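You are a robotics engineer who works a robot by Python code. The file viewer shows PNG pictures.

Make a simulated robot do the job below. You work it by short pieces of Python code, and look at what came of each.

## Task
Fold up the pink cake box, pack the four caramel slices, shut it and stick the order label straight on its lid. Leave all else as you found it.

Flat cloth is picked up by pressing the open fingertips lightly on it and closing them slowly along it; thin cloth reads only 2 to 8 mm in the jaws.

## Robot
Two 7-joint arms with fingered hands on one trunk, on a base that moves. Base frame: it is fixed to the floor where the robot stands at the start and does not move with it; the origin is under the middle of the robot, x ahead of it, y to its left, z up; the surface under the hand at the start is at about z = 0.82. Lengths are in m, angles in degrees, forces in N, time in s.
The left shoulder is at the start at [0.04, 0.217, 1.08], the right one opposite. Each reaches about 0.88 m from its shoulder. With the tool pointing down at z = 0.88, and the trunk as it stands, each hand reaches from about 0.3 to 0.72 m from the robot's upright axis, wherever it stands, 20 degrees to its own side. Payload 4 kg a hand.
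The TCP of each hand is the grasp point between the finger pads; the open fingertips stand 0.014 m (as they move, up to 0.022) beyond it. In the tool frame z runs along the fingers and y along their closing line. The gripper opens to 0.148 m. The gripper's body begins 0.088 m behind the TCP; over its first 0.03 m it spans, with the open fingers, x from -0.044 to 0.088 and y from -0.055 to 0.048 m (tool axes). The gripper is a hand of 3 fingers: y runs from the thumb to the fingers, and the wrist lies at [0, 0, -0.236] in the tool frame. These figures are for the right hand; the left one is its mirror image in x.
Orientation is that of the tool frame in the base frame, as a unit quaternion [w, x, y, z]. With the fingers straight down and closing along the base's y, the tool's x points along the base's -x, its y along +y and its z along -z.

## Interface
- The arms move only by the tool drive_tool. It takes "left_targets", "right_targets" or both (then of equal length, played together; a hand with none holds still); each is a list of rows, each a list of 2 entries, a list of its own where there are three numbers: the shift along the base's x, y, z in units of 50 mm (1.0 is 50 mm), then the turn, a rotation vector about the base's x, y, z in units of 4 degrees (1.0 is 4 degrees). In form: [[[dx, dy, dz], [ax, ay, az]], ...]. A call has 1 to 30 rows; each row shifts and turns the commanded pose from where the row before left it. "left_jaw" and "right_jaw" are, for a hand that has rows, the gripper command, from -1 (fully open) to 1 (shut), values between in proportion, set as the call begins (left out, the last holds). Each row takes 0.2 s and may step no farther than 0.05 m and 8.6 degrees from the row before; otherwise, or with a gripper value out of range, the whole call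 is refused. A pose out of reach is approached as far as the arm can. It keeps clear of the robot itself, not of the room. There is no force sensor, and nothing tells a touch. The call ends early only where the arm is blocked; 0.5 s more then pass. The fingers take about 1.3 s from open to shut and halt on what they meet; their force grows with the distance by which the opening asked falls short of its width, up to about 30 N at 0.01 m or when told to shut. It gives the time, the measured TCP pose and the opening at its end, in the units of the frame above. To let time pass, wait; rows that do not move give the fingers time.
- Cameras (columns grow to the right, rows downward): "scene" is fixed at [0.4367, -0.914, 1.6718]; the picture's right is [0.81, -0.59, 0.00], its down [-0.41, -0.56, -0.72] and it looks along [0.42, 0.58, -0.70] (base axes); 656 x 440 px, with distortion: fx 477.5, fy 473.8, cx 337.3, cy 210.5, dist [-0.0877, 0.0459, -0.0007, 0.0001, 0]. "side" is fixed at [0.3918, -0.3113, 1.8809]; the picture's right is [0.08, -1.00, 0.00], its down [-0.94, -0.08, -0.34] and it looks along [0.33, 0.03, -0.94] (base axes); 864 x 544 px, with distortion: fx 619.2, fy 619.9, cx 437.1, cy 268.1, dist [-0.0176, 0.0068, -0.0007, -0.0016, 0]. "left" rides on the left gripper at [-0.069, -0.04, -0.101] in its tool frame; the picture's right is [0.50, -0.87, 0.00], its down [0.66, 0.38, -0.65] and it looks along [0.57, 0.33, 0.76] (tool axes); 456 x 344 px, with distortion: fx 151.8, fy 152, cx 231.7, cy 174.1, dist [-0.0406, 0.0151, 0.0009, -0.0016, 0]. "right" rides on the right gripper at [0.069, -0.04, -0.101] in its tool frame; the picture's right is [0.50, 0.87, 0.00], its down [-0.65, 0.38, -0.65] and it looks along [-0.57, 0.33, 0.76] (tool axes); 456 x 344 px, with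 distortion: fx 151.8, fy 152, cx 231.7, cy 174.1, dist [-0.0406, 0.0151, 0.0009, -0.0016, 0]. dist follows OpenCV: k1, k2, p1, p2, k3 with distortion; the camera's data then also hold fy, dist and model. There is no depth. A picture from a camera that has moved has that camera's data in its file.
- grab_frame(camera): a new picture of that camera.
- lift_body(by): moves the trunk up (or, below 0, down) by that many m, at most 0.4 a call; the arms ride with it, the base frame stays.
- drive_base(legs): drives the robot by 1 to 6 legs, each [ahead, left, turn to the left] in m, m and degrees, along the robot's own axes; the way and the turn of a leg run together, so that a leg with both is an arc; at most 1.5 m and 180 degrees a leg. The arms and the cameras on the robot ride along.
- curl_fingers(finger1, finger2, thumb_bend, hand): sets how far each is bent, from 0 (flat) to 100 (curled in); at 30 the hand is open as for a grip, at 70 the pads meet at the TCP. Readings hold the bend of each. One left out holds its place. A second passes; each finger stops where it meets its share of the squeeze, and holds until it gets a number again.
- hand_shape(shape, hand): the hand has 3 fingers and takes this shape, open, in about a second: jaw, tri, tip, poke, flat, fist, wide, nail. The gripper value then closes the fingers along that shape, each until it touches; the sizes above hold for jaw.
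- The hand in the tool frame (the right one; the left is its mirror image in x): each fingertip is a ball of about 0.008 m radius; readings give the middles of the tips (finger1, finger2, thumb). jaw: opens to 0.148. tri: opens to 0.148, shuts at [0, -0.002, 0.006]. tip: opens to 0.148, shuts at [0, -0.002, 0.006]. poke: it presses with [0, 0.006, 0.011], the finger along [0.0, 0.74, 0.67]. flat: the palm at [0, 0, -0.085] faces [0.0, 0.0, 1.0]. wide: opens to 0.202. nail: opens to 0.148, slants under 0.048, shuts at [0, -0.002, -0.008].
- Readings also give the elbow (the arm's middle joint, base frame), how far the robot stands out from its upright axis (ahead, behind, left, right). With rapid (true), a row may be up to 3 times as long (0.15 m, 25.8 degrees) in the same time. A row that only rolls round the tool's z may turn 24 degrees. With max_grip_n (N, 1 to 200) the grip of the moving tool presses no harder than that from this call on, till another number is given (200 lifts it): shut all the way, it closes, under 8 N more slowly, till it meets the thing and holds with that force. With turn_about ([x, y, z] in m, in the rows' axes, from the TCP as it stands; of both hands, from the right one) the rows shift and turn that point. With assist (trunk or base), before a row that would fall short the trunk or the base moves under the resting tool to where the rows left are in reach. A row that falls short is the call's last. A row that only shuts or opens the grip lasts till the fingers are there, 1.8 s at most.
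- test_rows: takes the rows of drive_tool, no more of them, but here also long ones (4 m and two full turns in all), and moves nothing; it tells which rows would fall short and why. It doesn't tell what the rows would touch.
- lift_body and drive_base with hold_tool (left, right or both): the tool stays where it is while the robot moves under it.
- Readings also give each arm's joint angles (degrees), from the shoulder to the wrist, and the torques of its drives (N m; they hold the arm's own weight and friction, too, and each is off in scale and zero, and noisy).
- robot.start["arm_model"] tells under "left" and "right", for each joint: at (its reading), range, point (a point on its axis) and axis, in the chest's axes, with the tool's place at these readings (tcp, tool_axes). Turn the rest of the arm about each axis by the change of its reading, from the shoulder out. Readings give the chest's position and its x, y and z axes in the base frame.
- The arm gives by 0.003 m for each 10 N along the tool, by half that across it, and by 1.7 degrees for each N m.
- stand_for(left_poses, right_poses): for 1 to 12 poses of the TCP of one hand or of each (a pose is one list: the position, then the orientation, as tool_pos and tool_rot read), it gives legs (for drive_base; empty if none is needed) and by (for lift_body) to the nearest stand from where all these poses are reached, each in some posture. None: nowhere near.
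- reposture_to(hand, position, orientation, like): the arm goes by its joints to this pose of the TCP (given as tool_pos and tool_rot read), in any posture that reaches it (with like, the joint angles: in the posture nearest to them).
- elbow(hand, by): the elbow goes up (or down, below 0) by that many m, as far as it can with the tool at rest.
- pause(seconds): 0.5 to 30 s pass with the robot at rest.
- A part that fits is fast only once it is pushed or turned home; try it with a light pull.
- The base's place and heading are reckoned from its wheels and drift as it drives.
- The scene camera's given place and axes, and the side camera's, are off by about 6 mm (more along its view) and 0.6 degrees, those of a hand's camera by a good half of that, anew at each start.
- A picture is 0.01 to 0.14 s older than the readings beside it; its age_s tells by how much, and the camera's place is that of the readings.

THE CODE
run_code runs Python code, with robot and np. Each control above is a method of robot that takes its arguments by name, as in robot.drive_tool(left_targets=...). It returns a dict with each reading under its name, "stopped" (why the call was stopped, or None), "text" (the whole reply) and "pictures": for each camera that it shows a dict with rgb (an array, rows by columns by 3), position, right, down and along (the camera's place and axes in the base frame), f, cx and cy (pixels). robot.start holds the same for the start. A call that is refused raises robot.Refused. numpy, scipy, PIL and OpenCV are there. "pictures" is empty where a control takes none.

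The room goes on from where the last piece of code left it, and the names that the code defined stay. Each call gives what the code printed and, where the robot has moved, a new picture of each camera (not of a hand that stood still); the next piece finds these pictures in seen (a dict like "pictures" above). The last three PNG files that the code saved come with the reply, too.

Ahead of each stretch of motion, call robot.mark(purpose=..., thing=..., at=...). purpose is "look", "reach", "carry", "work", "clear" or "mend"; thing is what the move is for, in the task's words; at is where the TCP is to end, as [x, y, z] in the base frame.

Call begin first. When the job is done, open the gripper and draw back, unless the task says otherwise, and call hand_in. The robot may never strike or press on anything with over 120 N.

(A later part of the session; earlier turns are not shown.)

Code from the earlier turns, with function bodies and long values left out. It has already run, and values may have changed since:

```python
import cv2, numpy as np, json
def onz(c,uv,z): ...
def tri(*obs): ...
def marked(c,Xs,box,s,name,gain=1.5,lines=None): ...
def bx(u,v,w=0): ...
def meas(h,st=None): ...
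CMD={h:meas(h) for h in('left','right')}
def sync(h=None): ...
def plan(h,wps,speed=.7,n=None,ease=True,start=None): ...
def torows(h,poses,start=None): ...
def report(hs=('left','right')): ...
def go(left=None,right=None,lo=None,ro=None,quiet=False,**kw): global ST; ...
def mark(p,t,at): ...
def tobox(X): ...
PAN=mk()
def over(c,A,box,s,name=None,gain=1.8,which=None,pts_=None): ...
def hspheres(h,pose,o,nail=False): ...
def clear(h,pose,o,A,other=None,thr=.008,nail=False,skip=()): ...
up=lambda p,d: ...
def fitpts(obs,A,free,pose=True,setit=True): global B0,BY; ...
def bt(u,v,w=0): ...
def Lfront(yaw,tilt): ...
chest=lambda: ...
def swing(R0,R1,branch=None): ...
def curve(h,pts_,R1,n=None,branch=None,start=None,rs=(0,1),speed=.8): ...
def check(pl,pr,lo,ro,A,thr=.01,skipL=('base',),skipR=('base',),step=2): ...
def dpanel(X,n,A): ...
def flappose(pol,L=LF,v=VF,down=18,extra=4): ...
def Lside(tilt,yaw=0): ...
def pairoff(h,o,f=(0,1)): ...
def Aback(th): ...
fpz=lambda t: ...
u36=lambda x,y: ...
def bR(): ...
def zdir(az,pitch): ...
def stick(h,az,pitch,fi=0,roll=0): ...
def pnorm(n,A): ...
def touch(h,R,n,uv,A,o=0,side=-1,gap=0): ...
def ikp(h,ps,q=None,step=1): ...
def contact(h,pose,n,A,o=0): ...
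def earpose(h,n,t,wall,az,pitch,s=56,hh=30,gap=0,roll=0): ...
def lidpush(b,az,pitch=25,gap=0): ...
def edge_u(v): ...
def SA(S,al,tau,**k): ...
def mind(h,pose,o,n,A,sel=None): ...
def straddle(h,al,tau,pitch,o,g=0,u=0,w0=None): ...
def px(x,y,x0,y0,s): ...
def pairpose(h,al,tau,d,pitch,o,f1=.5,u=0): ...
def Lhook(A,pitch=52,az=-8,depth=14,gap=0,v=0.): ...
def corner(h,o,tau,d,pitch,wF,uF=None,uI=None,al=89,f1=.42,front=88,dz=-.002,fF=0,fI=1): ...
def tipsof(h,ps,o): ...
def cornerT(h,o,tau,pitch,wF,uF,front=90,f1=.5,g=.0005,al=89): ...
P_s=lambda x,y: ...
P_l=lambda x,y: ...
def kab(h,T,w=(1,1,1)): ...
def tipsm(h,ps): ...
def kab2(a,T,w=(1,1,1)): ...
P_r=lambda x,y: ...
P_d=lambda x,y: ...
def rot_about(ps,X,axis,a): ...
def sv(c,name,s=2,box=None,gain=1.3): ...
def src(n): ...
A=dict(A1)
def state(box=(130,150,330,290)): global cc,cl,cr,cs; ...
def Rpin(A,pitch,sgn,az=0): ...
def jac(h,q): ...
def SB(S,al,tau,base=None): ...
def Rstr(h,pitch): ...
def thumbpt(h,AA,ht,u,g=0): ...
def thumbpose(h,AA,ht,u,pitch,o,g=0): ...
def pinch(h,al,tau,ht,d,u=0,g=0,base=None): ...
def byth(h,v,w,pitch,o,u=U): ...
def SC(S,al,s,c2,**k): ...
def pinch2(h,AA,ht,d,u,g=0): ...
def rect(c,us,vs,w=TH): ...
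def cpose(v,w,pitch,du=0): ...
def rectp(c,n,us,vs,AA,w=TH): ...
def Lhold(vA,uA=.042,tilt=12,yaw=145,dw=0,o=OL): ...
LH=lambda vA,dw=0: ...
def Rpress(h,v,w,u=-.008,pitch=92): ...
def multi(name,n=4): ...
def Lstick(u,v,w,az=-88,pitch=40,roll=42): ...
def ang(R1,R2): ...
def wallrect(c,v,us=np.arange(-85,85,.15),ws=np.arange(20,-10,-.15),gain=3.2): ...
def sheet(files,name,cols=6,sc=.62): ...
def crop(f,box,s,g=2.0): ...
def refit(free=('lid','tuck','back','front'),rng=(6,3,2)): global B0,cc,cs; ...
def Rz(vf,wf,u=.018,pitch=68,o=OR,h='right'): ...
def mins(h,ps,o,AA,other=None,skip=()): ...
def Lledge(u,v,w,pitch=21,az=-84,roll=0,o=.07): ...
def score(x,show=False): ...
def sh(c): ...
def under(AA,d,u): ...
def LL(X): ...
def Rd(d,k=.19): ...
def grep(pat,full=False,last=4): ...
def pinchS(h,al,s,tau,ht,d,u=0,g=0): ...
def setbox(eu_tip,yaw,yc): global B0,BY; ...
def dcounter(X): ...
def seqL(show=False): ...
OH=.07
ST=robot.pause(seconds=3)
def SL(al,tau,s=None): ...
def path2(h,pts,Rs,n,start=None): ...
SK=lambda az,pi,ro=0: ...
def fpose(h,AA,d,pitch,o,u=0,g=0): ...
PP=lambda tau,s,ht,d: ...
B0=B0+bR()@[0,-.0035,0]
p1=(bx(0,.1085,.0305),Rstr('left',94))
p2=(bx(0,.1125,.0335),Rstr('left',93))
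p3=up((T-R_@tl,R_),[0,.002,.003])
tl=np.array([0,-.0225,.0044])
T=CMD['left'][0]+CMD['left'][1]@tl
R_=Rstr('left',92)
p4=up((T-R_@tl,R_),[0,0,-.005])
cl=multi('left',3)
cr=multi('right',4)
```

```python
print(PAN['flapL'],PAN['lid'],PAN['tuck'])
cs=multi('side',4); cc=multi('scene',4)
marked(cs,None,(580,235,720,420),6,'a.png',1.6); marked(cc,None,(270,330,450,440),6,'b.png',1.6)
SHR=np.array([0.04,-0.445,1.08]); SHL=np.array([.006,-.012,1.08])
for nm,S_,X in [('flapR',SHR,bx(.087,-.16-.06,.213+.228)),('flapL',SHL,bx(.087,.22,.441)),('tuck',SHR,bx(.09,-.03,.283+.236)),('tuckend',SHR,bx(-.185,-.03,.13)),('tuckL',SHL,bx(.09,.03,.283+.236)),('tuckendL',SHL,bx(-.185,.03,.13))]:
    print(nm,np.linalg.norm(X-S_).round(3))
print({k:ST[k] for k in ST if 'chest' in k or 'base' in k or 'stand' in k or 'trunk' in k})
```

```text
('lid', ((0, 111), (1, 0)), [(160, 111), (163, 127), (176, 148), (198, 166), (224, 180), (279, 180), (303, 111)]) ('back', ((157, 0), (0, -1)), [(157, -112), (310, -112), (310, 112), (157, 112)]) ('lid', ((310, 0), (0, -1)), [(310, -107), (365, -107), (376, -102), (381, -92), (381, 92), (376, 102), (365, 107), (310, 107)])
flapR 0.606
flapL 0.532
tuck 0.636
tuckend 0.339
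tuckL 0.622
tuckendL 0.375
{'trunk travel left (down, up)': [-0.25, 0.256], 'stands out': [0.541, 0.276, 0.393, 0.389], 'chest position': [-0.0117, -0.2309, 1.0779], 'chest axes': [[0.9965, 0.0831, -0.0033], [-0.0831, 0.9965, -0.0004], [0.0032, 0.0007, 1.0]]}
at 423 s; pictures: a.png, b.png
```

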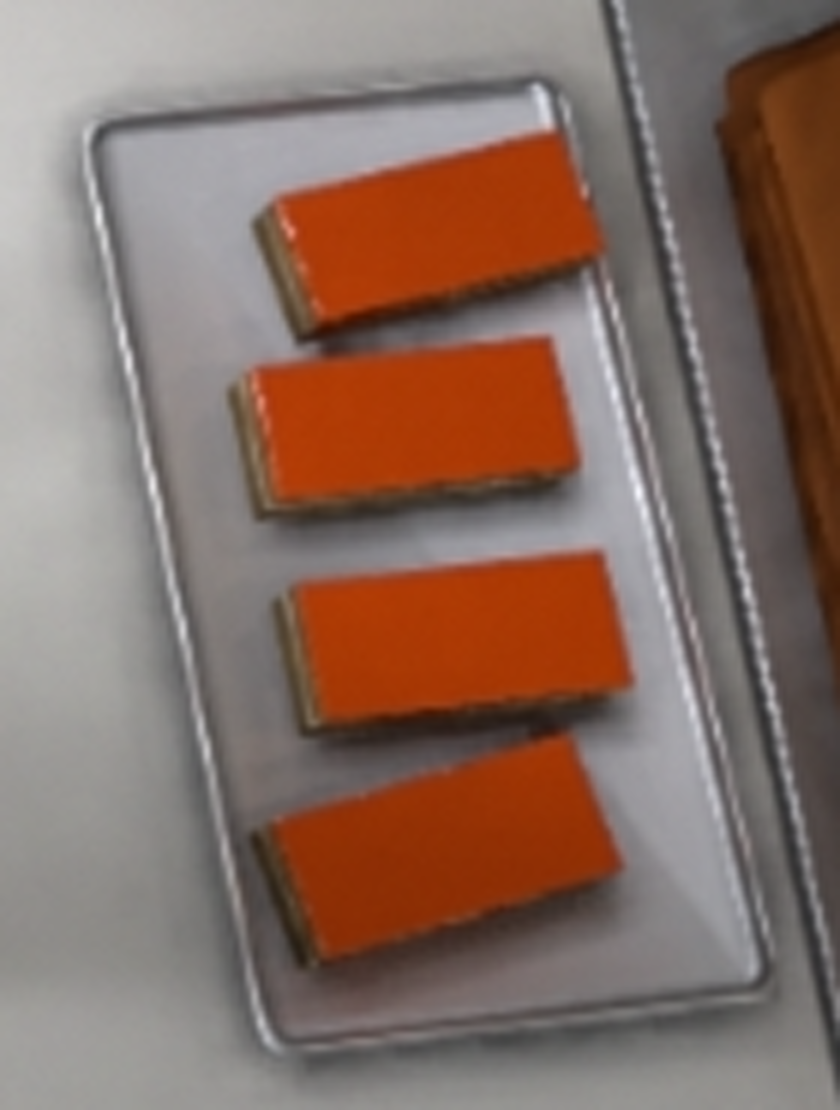

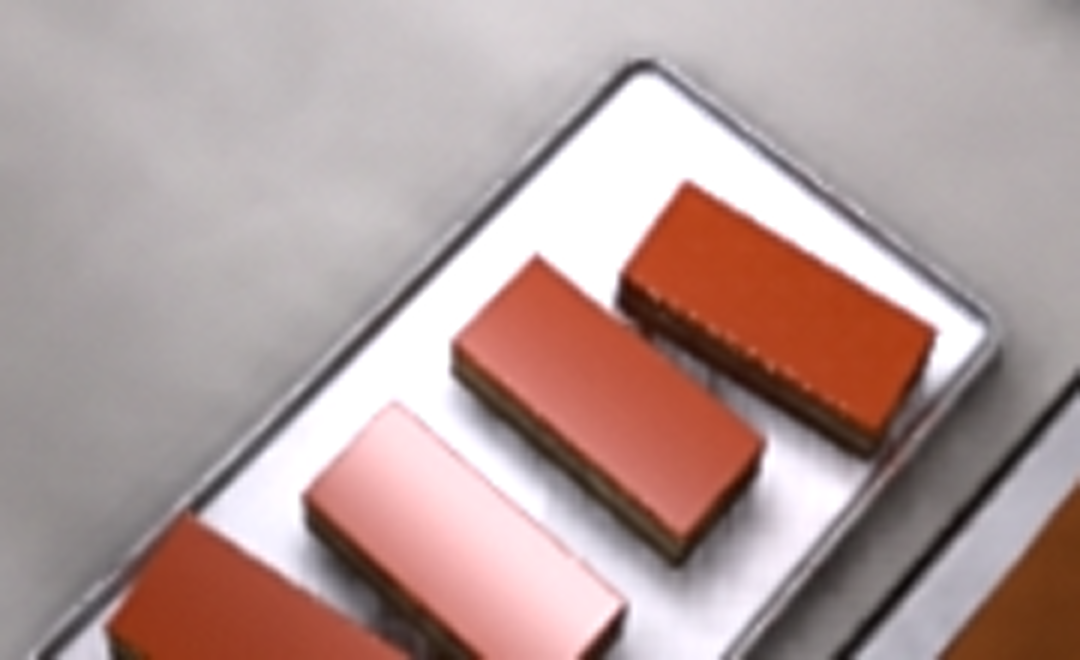

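```python
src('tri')
sp={4:[(275,195),(562,130),(605,250),(322,322)],3:[(250,368),(552,338),(580,467),(277,500)],2:[(293,583),(604,552),(634,686),(322,722)],1:[(272,822),(570,735),(625,868),(326,958)]}
cp={4:[(688,180),(937,332),(875,432),(622,272)],3:[(540,253),(768,440),(682,540),(453,343)],2:[(395,402),(630,608),None,(305,495)],1:[(190,512),None,None,(108,625)]}
for k in (1,2,3,4):
    for a,b in zip(sp[k],cp[k]):
        if b: print(k,tri([cs,cc],[px(*a,580,235,6),px(*b,270,330,6)]))
for a,b in [((100,122),(648,62)),((552,82),(1000,325))]: print('tray',tri([cs,cc],[px(*a,580,235,6),px(*b,270,330,6)]))
for a,b in [((300,340),(617,300)),((258,518),(452,368)),((305,738),(305,520))]: print('bottom',tri([cs,cc],[px(*a,580,235,6),px(*b,270,330,6)]))
```

```text
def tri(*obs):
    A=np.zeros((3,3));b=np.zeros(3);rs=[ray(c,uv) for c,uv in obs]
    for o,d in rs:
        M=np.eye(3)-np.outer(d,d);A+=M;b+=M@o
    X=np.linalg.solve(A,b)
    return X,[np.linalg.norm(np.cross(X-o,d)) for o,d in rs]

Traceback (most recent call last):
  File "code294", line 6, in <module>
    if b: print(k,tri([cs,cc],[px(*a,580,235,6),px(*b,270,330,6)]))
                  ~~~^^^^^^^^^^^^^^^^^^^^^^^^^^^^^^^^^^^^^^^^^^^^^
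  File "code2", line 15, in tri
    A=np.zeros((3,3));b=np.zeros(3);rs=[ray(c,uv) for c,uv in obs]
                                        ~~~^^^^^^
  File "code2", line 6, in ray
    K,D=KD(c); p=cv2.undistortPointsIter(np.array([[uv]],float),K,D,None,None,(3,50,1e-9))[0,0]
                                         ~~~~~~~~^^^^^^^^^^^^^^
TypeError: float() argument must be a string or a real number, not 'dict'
at 423 s; pictures: none, as the robot has not moved
```

```python
def t2(a,b): X,e=tri((cs,px(*a,580,235,6)),(cc,px(*b,270,330,6))); return X.round(4),round(e[0]*1000,1)
for k in (1,2,3,4):
    for a,b in zip(sp[k],cp[k]):
        if b: print(k,t2(a,b))
for a,b in [((100,122),(648,62)),((552,82),(1000,325))]: print('tray',t2(a,b))
for a,b in [((300,340),(617,300)),((258,518),(452,368)),((305,738),(305,520))]: print('bottom',t2(a,b))
```

```text
1 (array([ 0.5862, -0.6071,  0.8461]), np.float64(0.5))
1 (array([ 0.5498, -0.6211,  0.8474]), np.float64(0.4))
2 (array([ 0.6543, -0.6143,  0.8445]), np.float64(0.2))
2 (array([ 0.6708, -0.7027,  0.8453]), np.float64(0.2))
2 (array([ 0.6159, -0.6219,  0.8447]), np.float64(0.6))
3 (array([ 0.7171, -0.6025,  0.8457]), np.float64(0.4))
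3 (array([ 0.733 , -0.6894,  0.8478]), np.float64(0.6))
3 (array([ 0.695 , -0.6966,  0.8458]), np.float64(0.1))
3 (array([ 0.6785, -0.6099,  0.8452]), np.float64(0.3))
4 (array([ 0.7701, -0.6104,  0.8456]), np.float64(0.1))
4 (array([ 0.7964, -0.6945,  0.8482]), np.float64(0.2))
4 (array([ 0.7607, -0.7061,  0.847 ]), np.float64(0.1))
4 (array([ 0.7323, -0.623 ,  0.8477]), np.float64(0.7))
tray (array([ 0.7949, -0.5633,  0.8279]), np.float64(0.6))
tray (array([ 0.8206, -0.6995,  0.8291]), np.float64(1.1))
bottom (array([ 0.7326, -0.6224,  0.8279]), np.float64(0.4))
bottom (array([ 0.6782, -0.6097,  0.8271]), np.float64(0.8))
bottom (array([ 0.6149, -0.6222,  0.8277]), np.float64(0.9))
at 423 s; pictures: none, as the robot has not moved
```

```python
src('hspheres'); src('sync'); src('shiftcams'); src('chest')
I3=(np.zeros(3),np.eye(3))
for o in (.0573,.064):
    X,r,l=hspheres('right',I3,o); print(o)
    for x,rr,ll in zip(X,r,l):
        if ll[:2] in('f0','f2'): print('  ',ll,(x*1000).round(1),round(rr*1000,1))
SLC={}
for k in (1,2,3,4):
    P=np.array([onz(cs,px(*a,580,235,6),.846) for a in sp[k]]); d=(P[1]-P[0]+P[2]-P[3])/2; e=(P[0]-P[3]+P[1]-P[2])/2
    SLC[k]=(P.mean(0),np.degrees(np.arctan2(d[0],-d[1]))); print(k,P.mean(0).round(4),round(SLC[k][1],1),np.linalg.norm(d).round(4),np.linalg.norm(e).round(4))
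```

```text
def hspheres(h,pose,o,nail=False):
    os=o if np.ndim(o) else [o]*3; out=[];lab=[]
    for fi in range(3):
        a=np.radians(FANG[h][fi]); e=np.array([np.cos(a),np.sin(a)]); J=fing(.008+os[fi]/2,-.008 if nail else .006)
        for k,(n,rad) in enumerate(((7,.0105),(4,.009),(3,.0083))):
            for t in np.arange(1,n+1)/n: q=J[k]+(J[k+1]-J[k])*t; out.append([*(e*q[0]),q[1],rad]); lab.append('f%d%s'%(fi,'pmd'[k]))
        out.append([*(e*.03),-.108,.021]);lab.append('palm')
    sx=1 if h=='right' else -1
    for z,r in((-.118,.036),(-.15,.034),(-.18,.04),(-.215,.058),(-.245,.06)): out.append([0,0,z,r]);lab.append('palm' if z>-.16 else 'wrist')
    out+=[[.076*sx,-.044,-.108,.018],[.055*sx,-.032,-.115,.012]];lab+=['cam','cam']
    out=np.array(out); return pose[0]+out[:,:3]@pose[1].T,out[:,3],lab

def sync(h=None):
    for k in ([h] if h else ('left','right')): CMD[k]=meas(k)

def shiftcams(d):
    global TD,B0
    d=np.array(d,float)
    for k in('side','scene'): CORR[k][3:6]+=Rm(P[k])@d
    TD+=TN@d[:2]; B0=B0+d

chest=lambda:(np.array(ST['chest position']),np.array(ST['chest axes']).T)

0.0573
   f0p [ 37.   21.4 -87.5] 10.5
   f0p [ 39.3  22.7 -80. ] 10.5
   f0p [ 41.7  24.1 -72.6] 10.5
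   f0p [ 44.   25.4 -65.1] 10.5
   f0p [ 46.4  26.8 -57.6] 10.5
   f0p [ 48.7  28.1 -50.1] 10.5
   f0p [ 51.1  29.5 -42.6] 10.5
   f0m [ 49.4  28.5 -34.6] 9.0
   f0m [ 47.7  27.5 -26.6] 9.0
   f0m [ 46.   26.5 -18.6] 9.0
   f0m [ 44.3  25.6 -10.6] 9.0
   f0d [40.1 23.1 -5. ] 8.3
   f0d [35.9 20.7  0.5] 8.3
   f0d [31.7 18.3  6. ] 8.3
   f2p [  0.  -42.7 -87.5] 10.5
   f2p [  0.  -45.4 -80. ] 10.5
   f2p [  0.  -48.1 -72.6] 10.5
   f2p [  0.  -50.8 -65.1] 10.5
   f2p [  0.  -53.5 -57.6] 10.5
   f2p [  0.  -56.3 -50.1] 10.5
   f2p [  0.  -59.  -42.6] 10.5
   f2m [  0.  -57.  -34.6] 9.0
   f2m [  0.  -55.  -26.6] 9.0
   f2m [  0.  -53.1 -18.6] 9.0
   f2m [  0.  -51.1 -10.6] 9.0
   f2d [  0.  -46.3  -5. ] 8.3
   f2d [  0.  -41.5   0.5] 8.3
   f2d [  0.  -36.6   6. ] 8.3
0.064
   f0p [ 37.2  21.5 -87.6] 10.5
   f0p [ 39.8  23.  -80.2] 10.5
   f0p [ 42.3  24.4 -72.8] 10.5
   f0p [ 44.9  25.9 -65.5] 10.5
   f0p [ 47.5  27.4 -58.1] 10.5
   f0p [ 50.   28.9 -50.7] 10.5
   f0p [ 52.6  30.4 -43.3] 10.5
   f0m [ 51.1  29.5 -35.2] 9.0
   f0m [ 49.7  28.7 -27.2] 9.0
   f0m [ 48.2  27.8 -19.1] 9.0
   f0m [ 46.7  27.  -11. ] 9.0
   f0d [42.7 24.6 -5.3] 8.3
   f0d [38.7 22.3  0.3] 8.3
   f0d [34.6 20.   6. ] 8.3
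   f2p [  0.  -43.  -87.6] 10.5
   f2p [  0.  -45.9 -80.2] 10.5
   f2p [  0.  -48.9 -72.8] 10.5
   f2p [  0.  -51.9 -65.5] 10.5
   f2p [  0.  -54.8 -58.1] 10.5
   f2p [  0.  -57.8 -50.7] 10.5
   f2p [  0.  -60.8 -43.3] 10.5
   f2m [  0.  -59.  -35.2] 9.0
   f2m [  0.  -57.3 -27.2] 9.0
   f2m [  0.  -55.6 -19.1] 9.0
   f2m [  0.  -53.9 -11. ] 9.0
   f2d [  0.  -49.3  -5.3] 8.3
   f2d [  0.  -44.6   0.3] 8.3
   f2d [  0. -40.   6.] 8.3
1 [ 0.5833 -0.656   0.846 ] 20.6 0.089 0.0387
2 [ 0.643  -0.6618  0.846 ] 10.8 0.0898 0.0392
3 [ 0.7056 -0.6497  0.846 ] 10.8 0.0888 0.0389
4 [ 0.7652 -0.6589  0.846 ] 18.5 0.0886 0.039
at 423 s; pictures: none, as the robot has not moved
```

```python
A.update(sideL=90,stripL=90,inL=90,earBL=90,earFL=90); Ab=dict(A)
print((tobox(CMD['right'][0])*1000).round())
Rr=CMD['right'][1]
pr=curve('right',[bx(-.016,-.021,.040),bx(-.010,-.024,.080),bx(-.006,-.05,.115),bx(-.005,-.11,.130)],Rr,speed=.6)
pl=plan('left',[up(CMD['left'],[0,-.001,.0045])],n=3)
check(pl,pr,.014,OH,A,thr=.01,skipL=('base','inL','sideL','earFL','earBL','stripL'),step=1)
mark('clear','pink cake box',pr[-1][0])
go(pl,pr); state()
```

```text
[-21. -18.  19.]
0 L[  ] R[ front:f0p -3,f0m -0,f0d 8 | table:f2d 8 ]
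1 L[  ] R[ front:f0p 9,f0m 4 ]
left pos [ 0.4495 -0.0934  0.8552] err [ 2.5 -1.7 -0.5] ang 0.3 open 0.0143 bend [72.0, 72.0, 62.0] q [115.1, 20.7, -123.2, 104.2, -93.0, 76.2, 150.9] 
   tips [[-0.0041, 0.0003, 0.0049], [0.0057, 0.0003, 0.0044], [-0.0001, -0.0202, 0.0039]] tq [16.05, 1.34, 5.12, 0.06, 0.2, -0.14, 0.0]
right pos [ 0.4975 -0.3096  0.9524] err [-1.5 -0.3  3.4] ang 0.3 open 0.0695 bend [51.0, 51.0, 51.0] q [103.3, 32.8, -90.4, 95.3, -107.2, 107.1, 109.1] 
   tips [[0.037, 0.0212, 0.0056], [-0.0364, 0.0207, 0.0059], [-0.0005, -0.0431, 0.0056]] tq [13.79, -1.37, 4.38, -0.32, 0.21, -0.04, 0.06]
L [[-2.1, 111.3, 31.3], [7.7, 111.3, 31.8], [1.8, 131.7, 33.0]] [72.0, 72.0, 62.0]
R [[-43.5, -88.1, 131.1], [29.9, -88.5, 130.9], [-5.9, -151.6, 121.1]] [51.0, 51.0, 51.0]
at 426 s; pictures: scene, right, side
```

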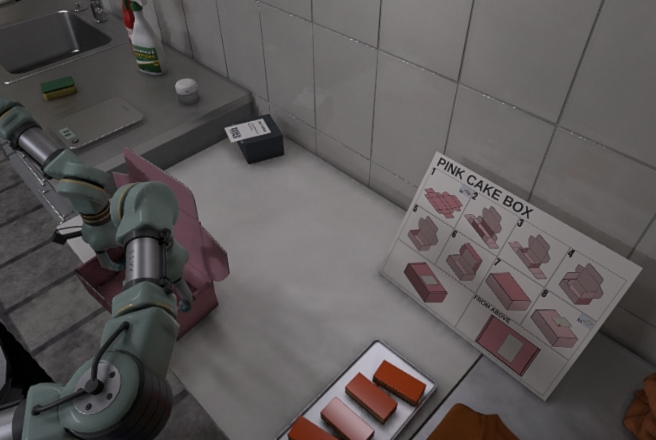

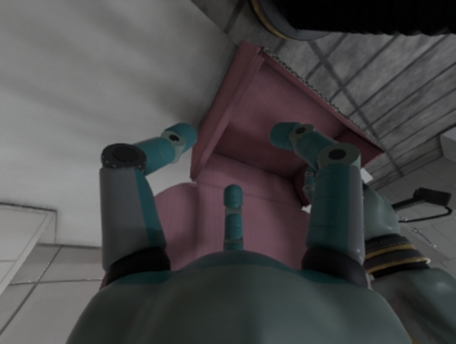

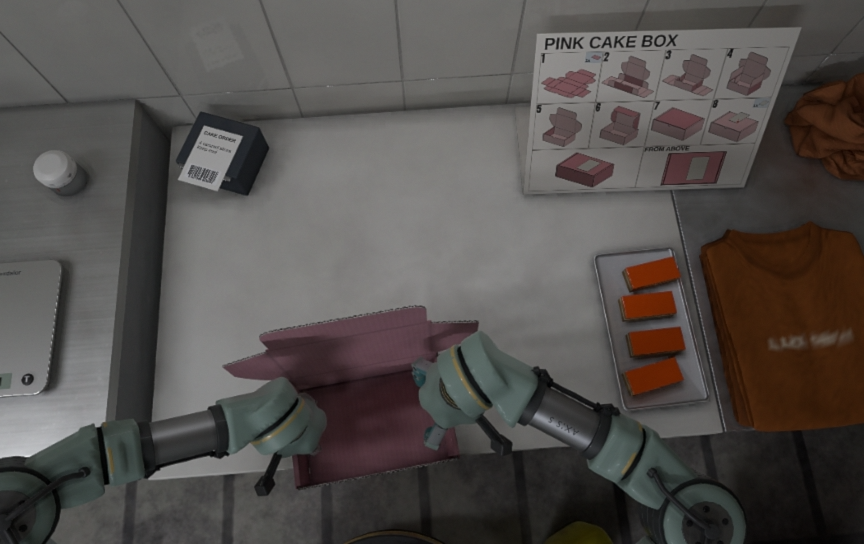

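```python
pL0=meas('left')[0]; cL0=CMD['left']; cR0=CMD['right']; ch0=chest()
mark('carry','pink cake box (slide it back onto the table)',pL0+.145*np.array([np.cos(np.radians(4.9)),np.sin(np.radians(4.9)),0]))
ST=robot.drive_base(legs=[[.145,0,0]]); print(ST['stopped'],ST['text'][:400])
sync(); report(['left','right']); d=meas('left')[0]-pL0; print(d); B0=B0+[d[0],d[1],0]
state(); over(sh(cs),A,(180,200,520,470),3,'a.png')
```

```text
None clock: 428.2
left_tool_pos: [0.5947, -0.0798, 0.8554]
left_tool_rot: [-0.017, 0.992, 0.129, -0.002]
left_opening: 0.0143
left_shape: jaw
left_bend: [72.0, 72.0, 62.0]
left_fingertips: [[-0.0048, 0.0, 0.0045], [0.0051, -0.0004, 0.0039], [-0.0001, -0.0202, 0.0039]]
left_joint angles: [115.0, 20.7, -123.3, 104.2, -93.0, 76.3, 150.8]
left_joint torques: [16.67, 1.42, 5.72, -0.21, 0.19, -0.17, 0.01]
le
left pos [ 0.5947 -0.0798  0.8554] err [0. 0. 0.] ang 0.0 open 0.0143 bend [72.0, 72.0, 62.0] q [115.0, 20.7, -123.3, 104.2, -93.0, 76.3, 150.8] 
   tips [[-0.0048, 0.0, 0.0045], [0.0051, -0.0004, 0.0039], [-0.0001, -0.0202, 0.0039]] tq [16.67, 1.42, 5.72, -0.21, 0.19, -0.17, 0.01]
right pos [ 0.6438 -0.2965  0.9507] err [0. 0. 0.] ang 0.0 open 0.0695 bend [51.0, 51.0, 51.0] q [103.3, 32.7, -90.4, 95.3, -107.1, 107.2, 109.1] 
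   tips [[0.037, 0.0212, 0.0056], [-0.0364, 0.0207, 0.0059], [-0.0005, -0.0431, 0.0056]] tq [14.65, -0.53, 4.45, 0.0, 0.2, -0.01, 0.1]
[0.1452 0.0136 0.0002]
L [[-2.8, 111.6, 31.9], [7.1, 112.0, 32.5], [1.8, 131.7, 33.2]] [72.0, 72.0, 62.0]
R [[-42.6, -88.9, 129.5], [30.8, -89.3, 129.1], [-5.0, -152.3, 119.4]] [51.0, 51.0, 51.0]
at 428 s; pictures: scene, right, left, side, a.png
```

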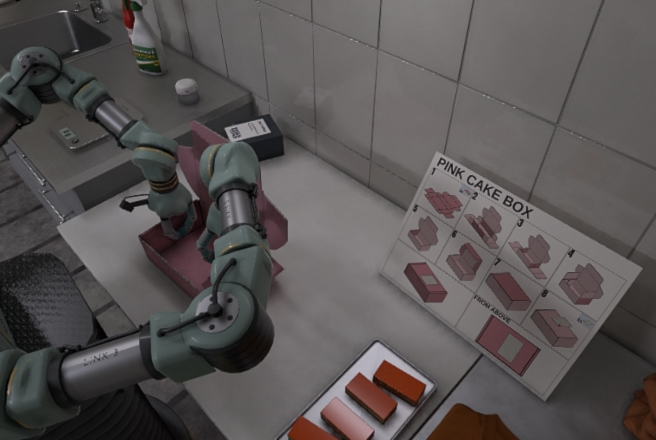

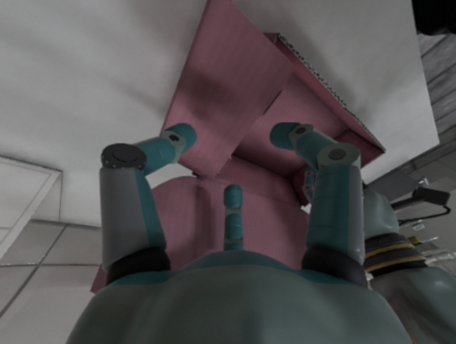

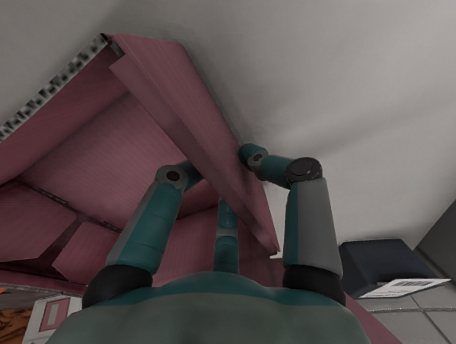

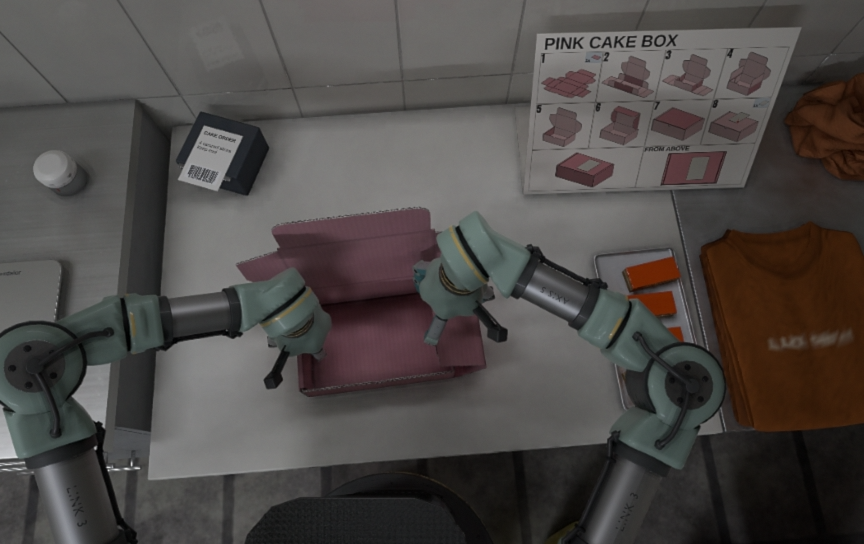

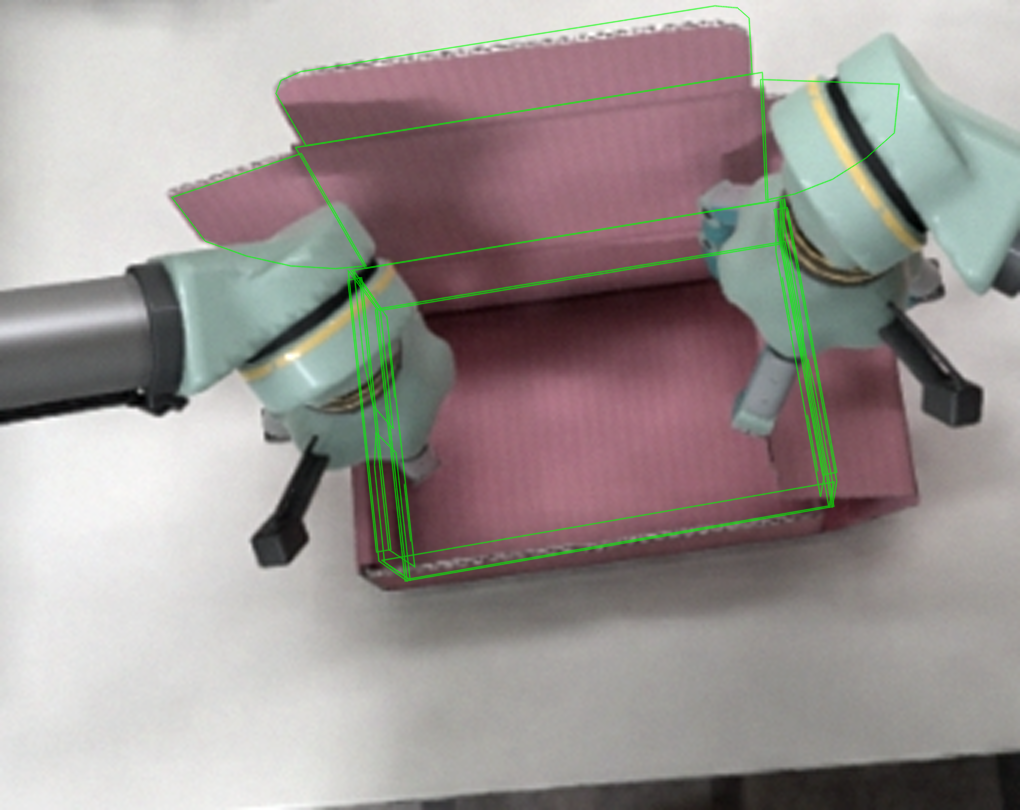

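```python
cr=multi('right',6); cl=multi('left',6); cs=multi('side',6); cc=multi('scene',4)
marked(cr,None,(140,0,400,220),4.5,'a.png',2.2); marked(cl,None,(0,130,170,310),6,'b.png',2.4); marked(cs,None,(400,300,520,400),9,'c.png',1.8);
```

```text
at 428 s; pictures: a.png, b.png, c.png
```

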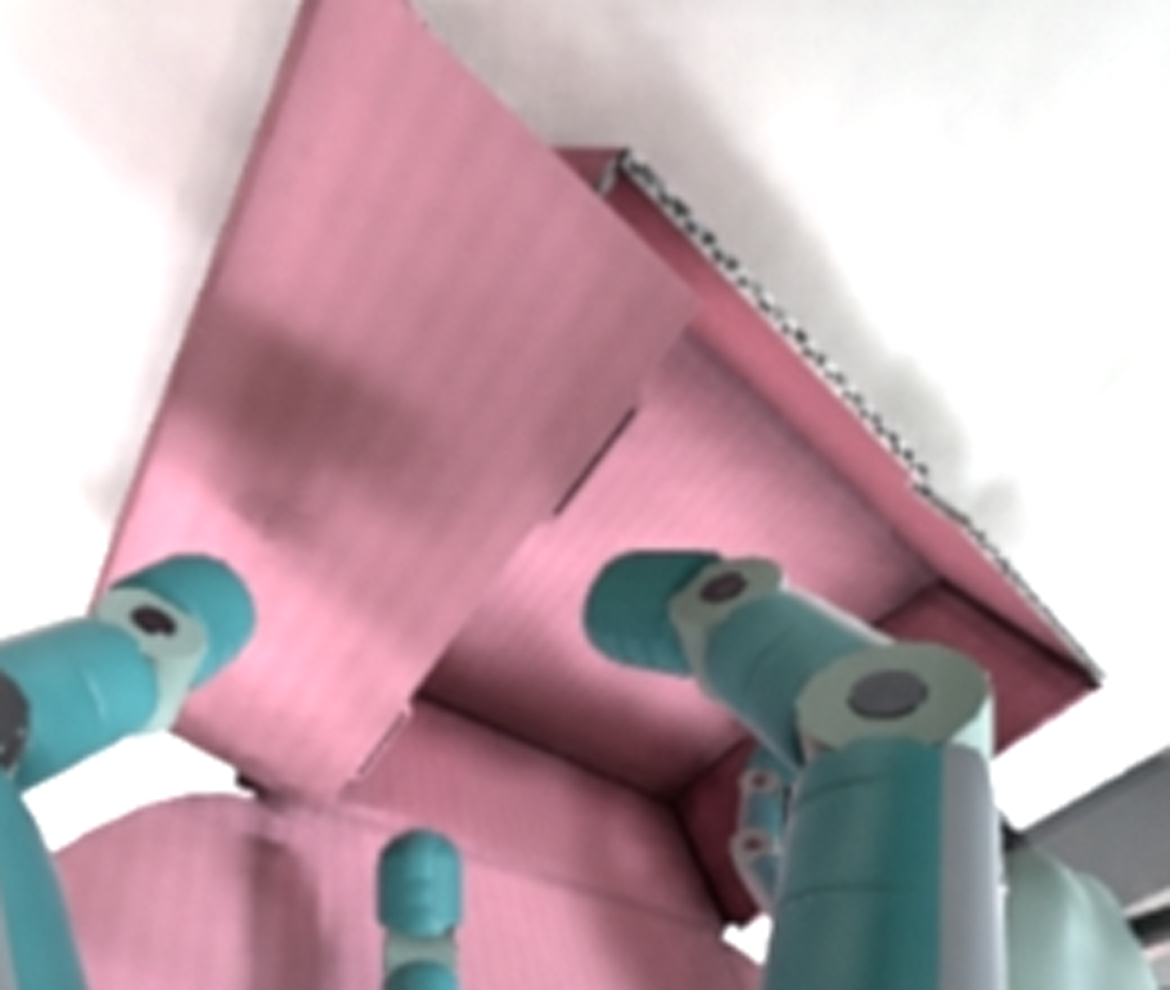

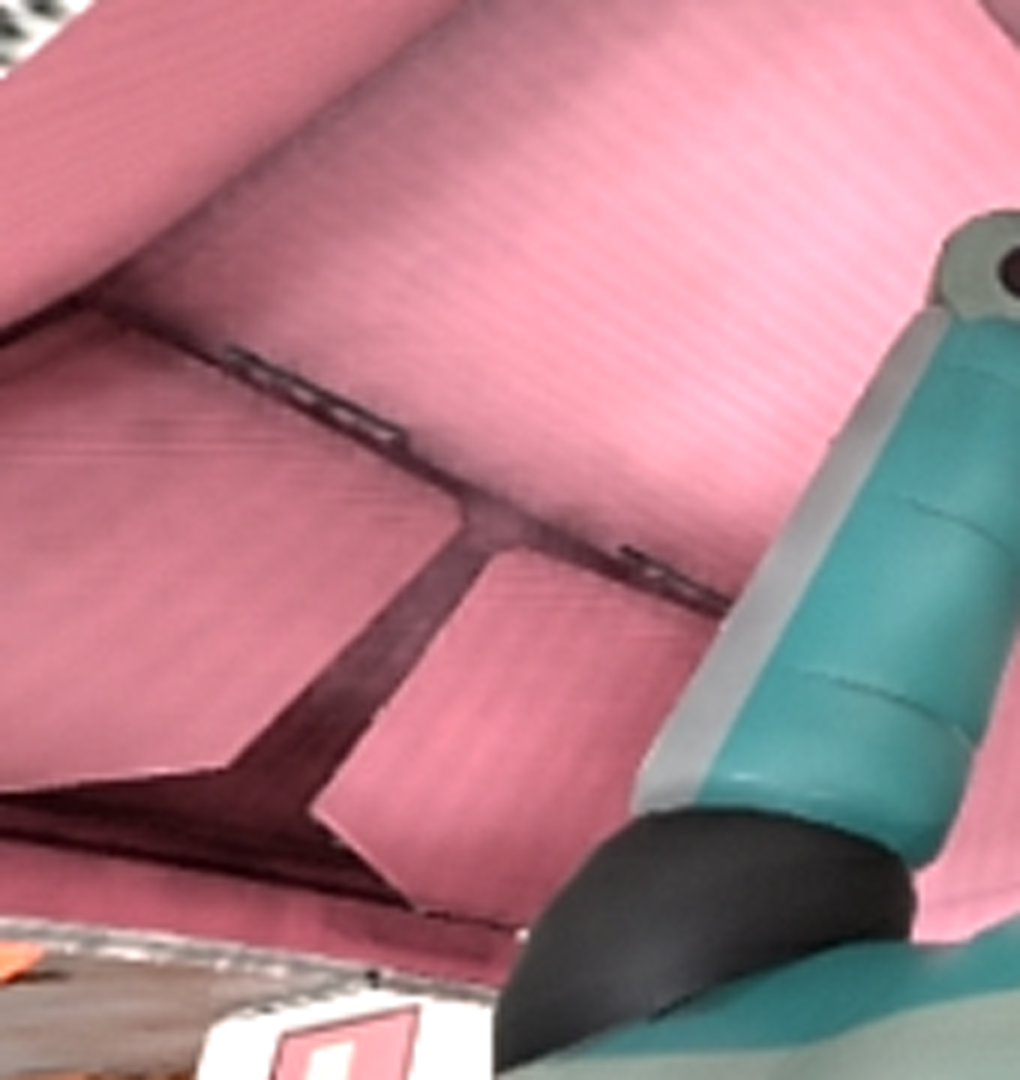

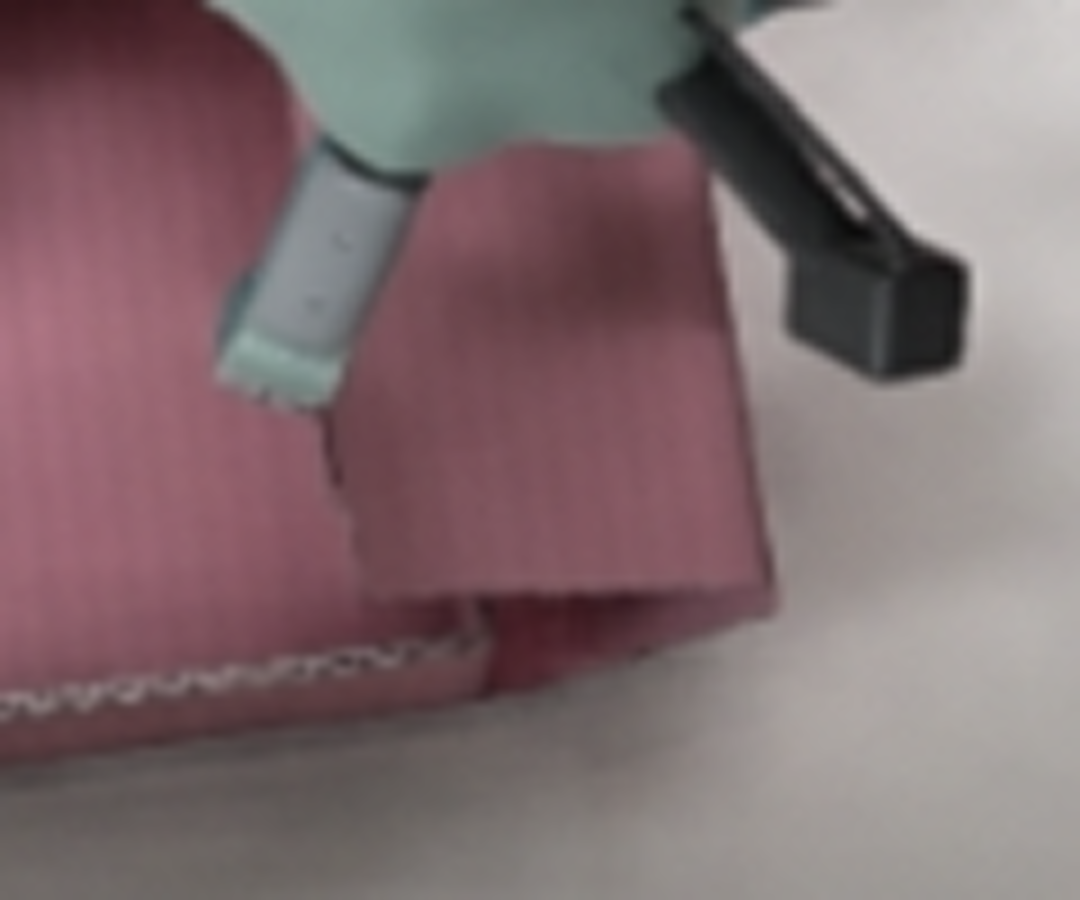

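```python
A.update(sideR=57,stripR=52,inR=55,lid=-4,tuck=.6,back=88,front=89); BY=12.5; B0=B0+np.array([-.004,.003,0])
refit(free=('lid','tuck','back','front','sideR'),rng=(8,4,2)); refit(free=('lid','tuck','back','front','sideR'))
R_=lambda x,y:px(x,y,140,0,4.5); S_=lambda x,y:px(x,y,400,300,9)
obsS=[(sh(cs),'inR',(-73.5,-283),S_(365,598)),(sh(cs),'inR',(-75,-208),S_(765,580)),(sh(cs),'sideR',(-80,-200.5),S_(778,610)),(sh(cs),'sideR',(-80,-122),S_(490,698))]
obsR=[(cr,'inR',(-73.5,-283),R_(700,305)),(cr,'inR',(73.5,-283),R_(335,795)),(cr,'front',(-156,-120),R_(625,152)),(cr,'front',(-156,120),R_(1100,680))]
print(PAN['front'])
fitpts(obsS,A,['sideR','stripR','inR'],pose=False,setit=False)
fitpts(obsR,A,['inR','front'],pose=True,setit=False)
fitpts(obsS+obsR,A,['sideR','stripR','inR'],pose=False,setit=True); print(B0,BY)
over(cr,A,(140,0,400,220),4.5,'a.png',2.2); over(cl,A,(0,20,320,310),3.5,'b.png',2.2); over(sh(cs),A,(220,190,520,420),3.5,'c.png',1.8);
```

```text
fit 540 rms 0.94 [ 0.6087 -0.1881 12.3663 -2.295   0.8457 87.1508 93.3371 49.1076] ('lid', 'tuck', 'back', 'front', 'sideR')
fit 540 rms 0.92 [ 0.6087 -0.188  12.3385 -2.0079  0.6247 87.0046 92.5903 49.0046] ('lid', 'tuck', 'back', 'front', 'sideR')
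('base', ((-80, 0), (0, 1)), [(-80, -120), (-156, -120), (-156, 120), (-80, 120)])
pts [ 0.6107 -0.1845 12.3385] {'sideR': np.float64(49.2), 'stripR': np.float64(57.7), 'inR': np.float64(54.8)} res [0.2 0.2 0.2 0.7]
pts [ 0.6112 -0.1836 11.8403] {'inR': np.float64(65.8), 'front': np.float64(88.5)} res [2.3 2.7 2.9 0.8]
pts [ 0.6107 -0.1845 12.3385] {'sideR': np.float64(49.9), 'stripR': np.float64(64.0), 'inR': np.float64(53.3)} res [2.4 1.  0.5 0.7 1.1 1.4 9.3 2.6]
[ 0.61073003 -0.18448901  0.819     ] 12.338530963934577
at 428 s; pictures: a.png, b.png, c.png
```

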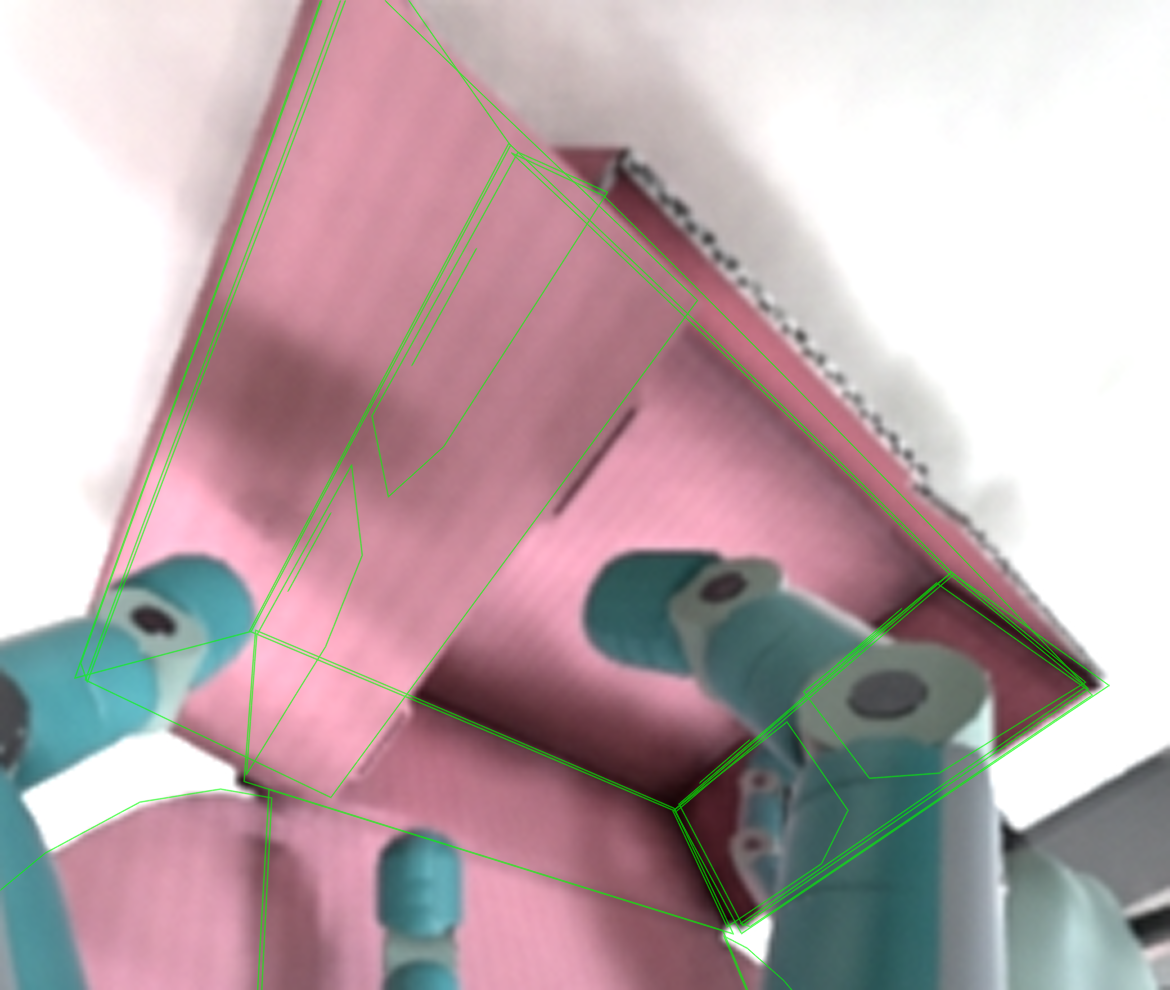

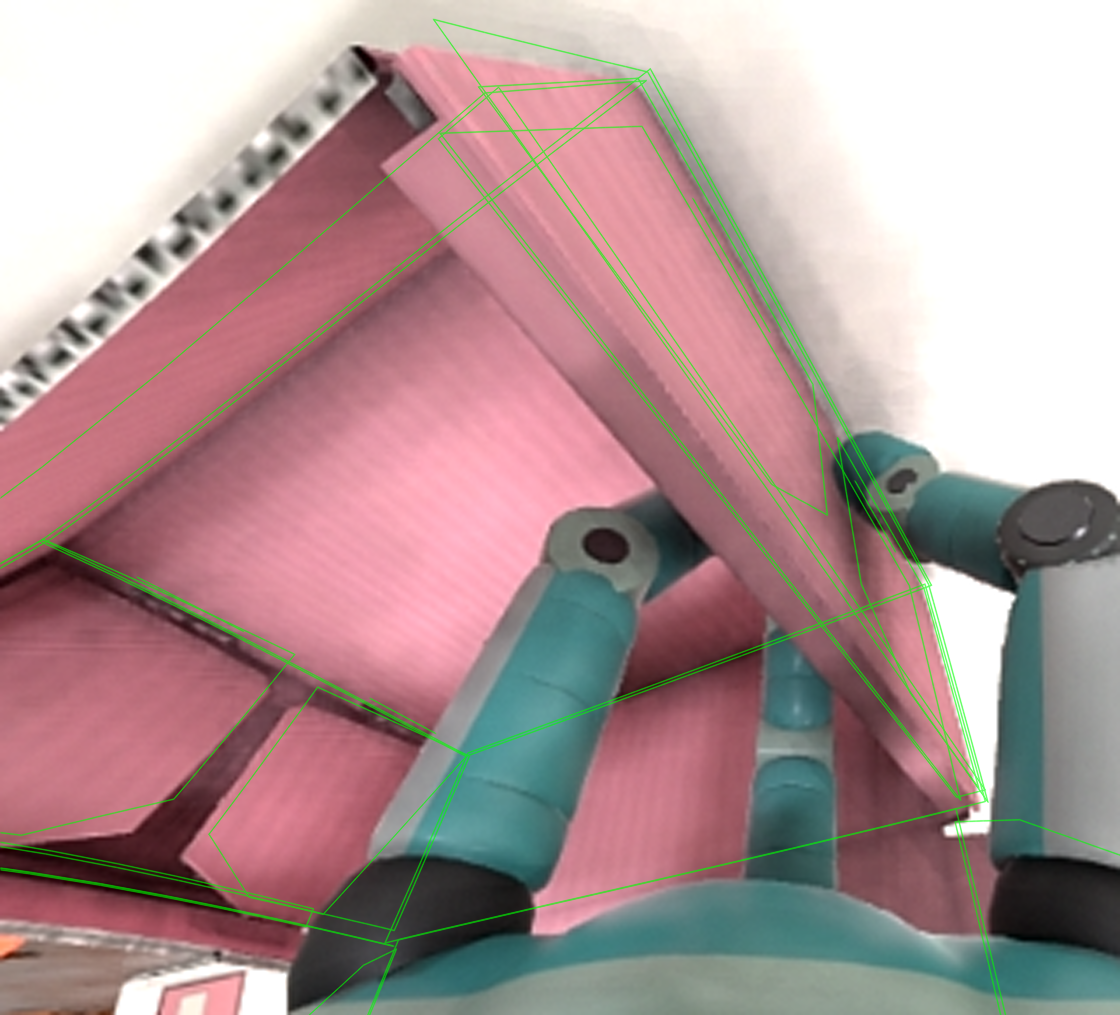

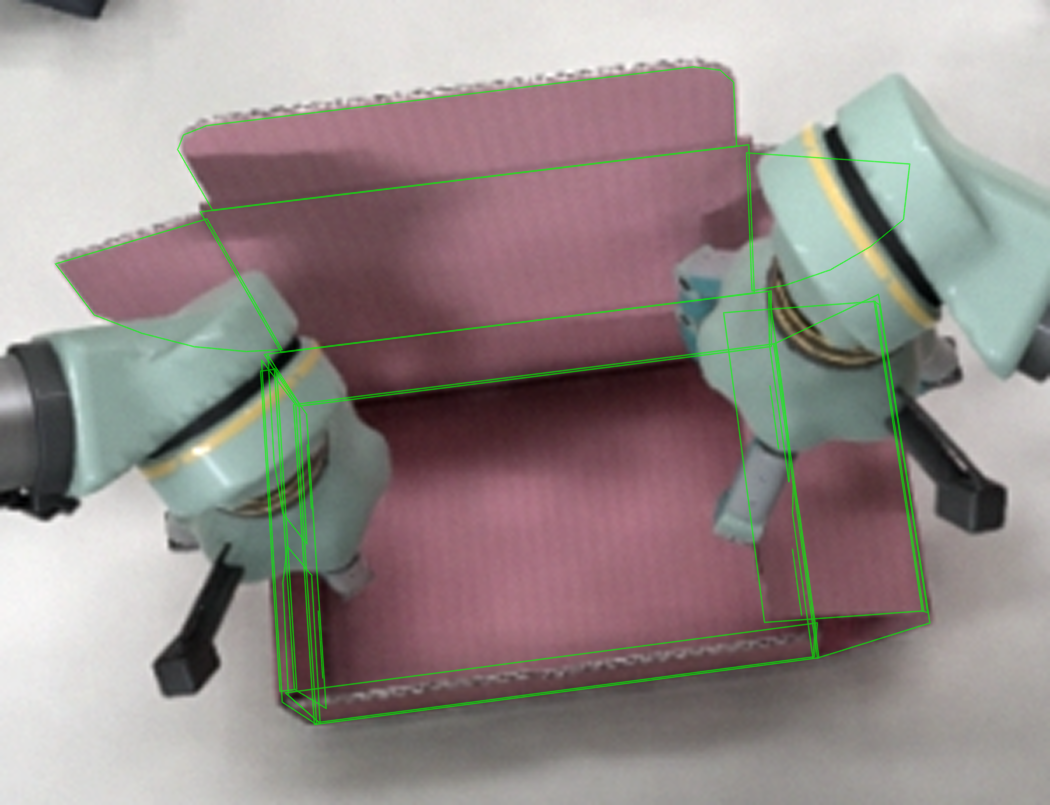

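```python
B0=np.array([.611,-.184,.819]); BY=12.1; A.update(front=88.5,back=87,sideR=49.5,stripR=58,inR=56)
def SR(al,s=58,c=56): return dict(A,sideR=al,stripR=s,inR=c)
W0=thumbpose('right',SR(49.5),56,0,40,.10,.012)
pr=path2('right',[bx(-.003,-.150,.125),up(W0,[0,-.016,.018])[0],W0[0]],[Rstr('right',68),Rstr('right',46),W0[1]],9)
for i,p in enumerate(pr): print(i,(tobox(p[0])*1000).round(),clear('right',p,min(.1,.07+.015*(i+1)),A,(meas('left'),.014),thr=.015))
UP=[]
for al,ht,pi in [(50,56,40),(60,55,42),(70,53,45),(80,50,50),(90,47,56)]:
    AA=SR(al); ps=thumbpose('right',AA,ht,0,pi,.10,0 if al<90 else -.001); UP.append(ps); print(al,(tobox(ps[0])*1000).round(),clear('right',ps,.1,AA,(meas('left'),.014),thr=.018))
print([q for q,e in ikp('right',pr+UP)][::3]); print(robot.test_rows(right_targets=torows('right',pr+UP))['text'][:40])
```

```text
0 [   4. -128.  131.] 
1 [   0. -140.  129.] 
2 [  -3. -149.  126.] 
3 [  -3. -153.  121.] 
4 [  -2. -155.  114.] 
5 [  -1. -157.  106.] 
6 [  -0. -158.   97.] sideR:f2d 15 | stripR:f2d 15
7 [   0. -152.   87.] sideR:f2d 14 | inR:f0d 14,f1d 14
8 [   0. -142.   78.] earFR:f0d 12 | earBR:f1d 13 | sideR:f2d 12 | inR:f0d 3,f1d 3
50 [   0. -132.   86.] sideR:f2m 14,f2d 0 | stripR:f2m 14,f2d 13 | inR:f0d 9,f1d 9 | flapR:f1m 17
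60 [   0. -123.   91.] lid:f1m 18 | sideR:f2m 16,f2d 0 | stripR:f2m 18,f2d 15 | inR:f0d 18,f1d 18 | flapR:f1m 18
70 [  -0. -112.   93.] lid:f1m 18 | sideR:f2m 18,f2d -0 | stripR:f2d 17
80 [  0. -99.  90.] lid:f1m 17 | earFR:f2d 12 | earBR:f2d 13 | sideR:f2d 0
90 [  0. -85.  85.] lid:f1m 17 | earFR:f2d 4 | earBR:f2d 5 | sideR:f2d -1
[array([ 102.,   36.,  -89.,   95., -106.,  106.,  108.]), array([ 93.,  45., -82.,  96., -98.,  98., 105.]), array([ 81.,  50., -74.,  92., -85.,  89.,  95.]), array([ 76.,  49., -71.,  93., -81.,  83.,  95.]), array([ 82.,  44., -76.,  97., -90.,  84., 108.])]
every row is in reach
right fingertips a
at 428 s; pictures: scene, side
```

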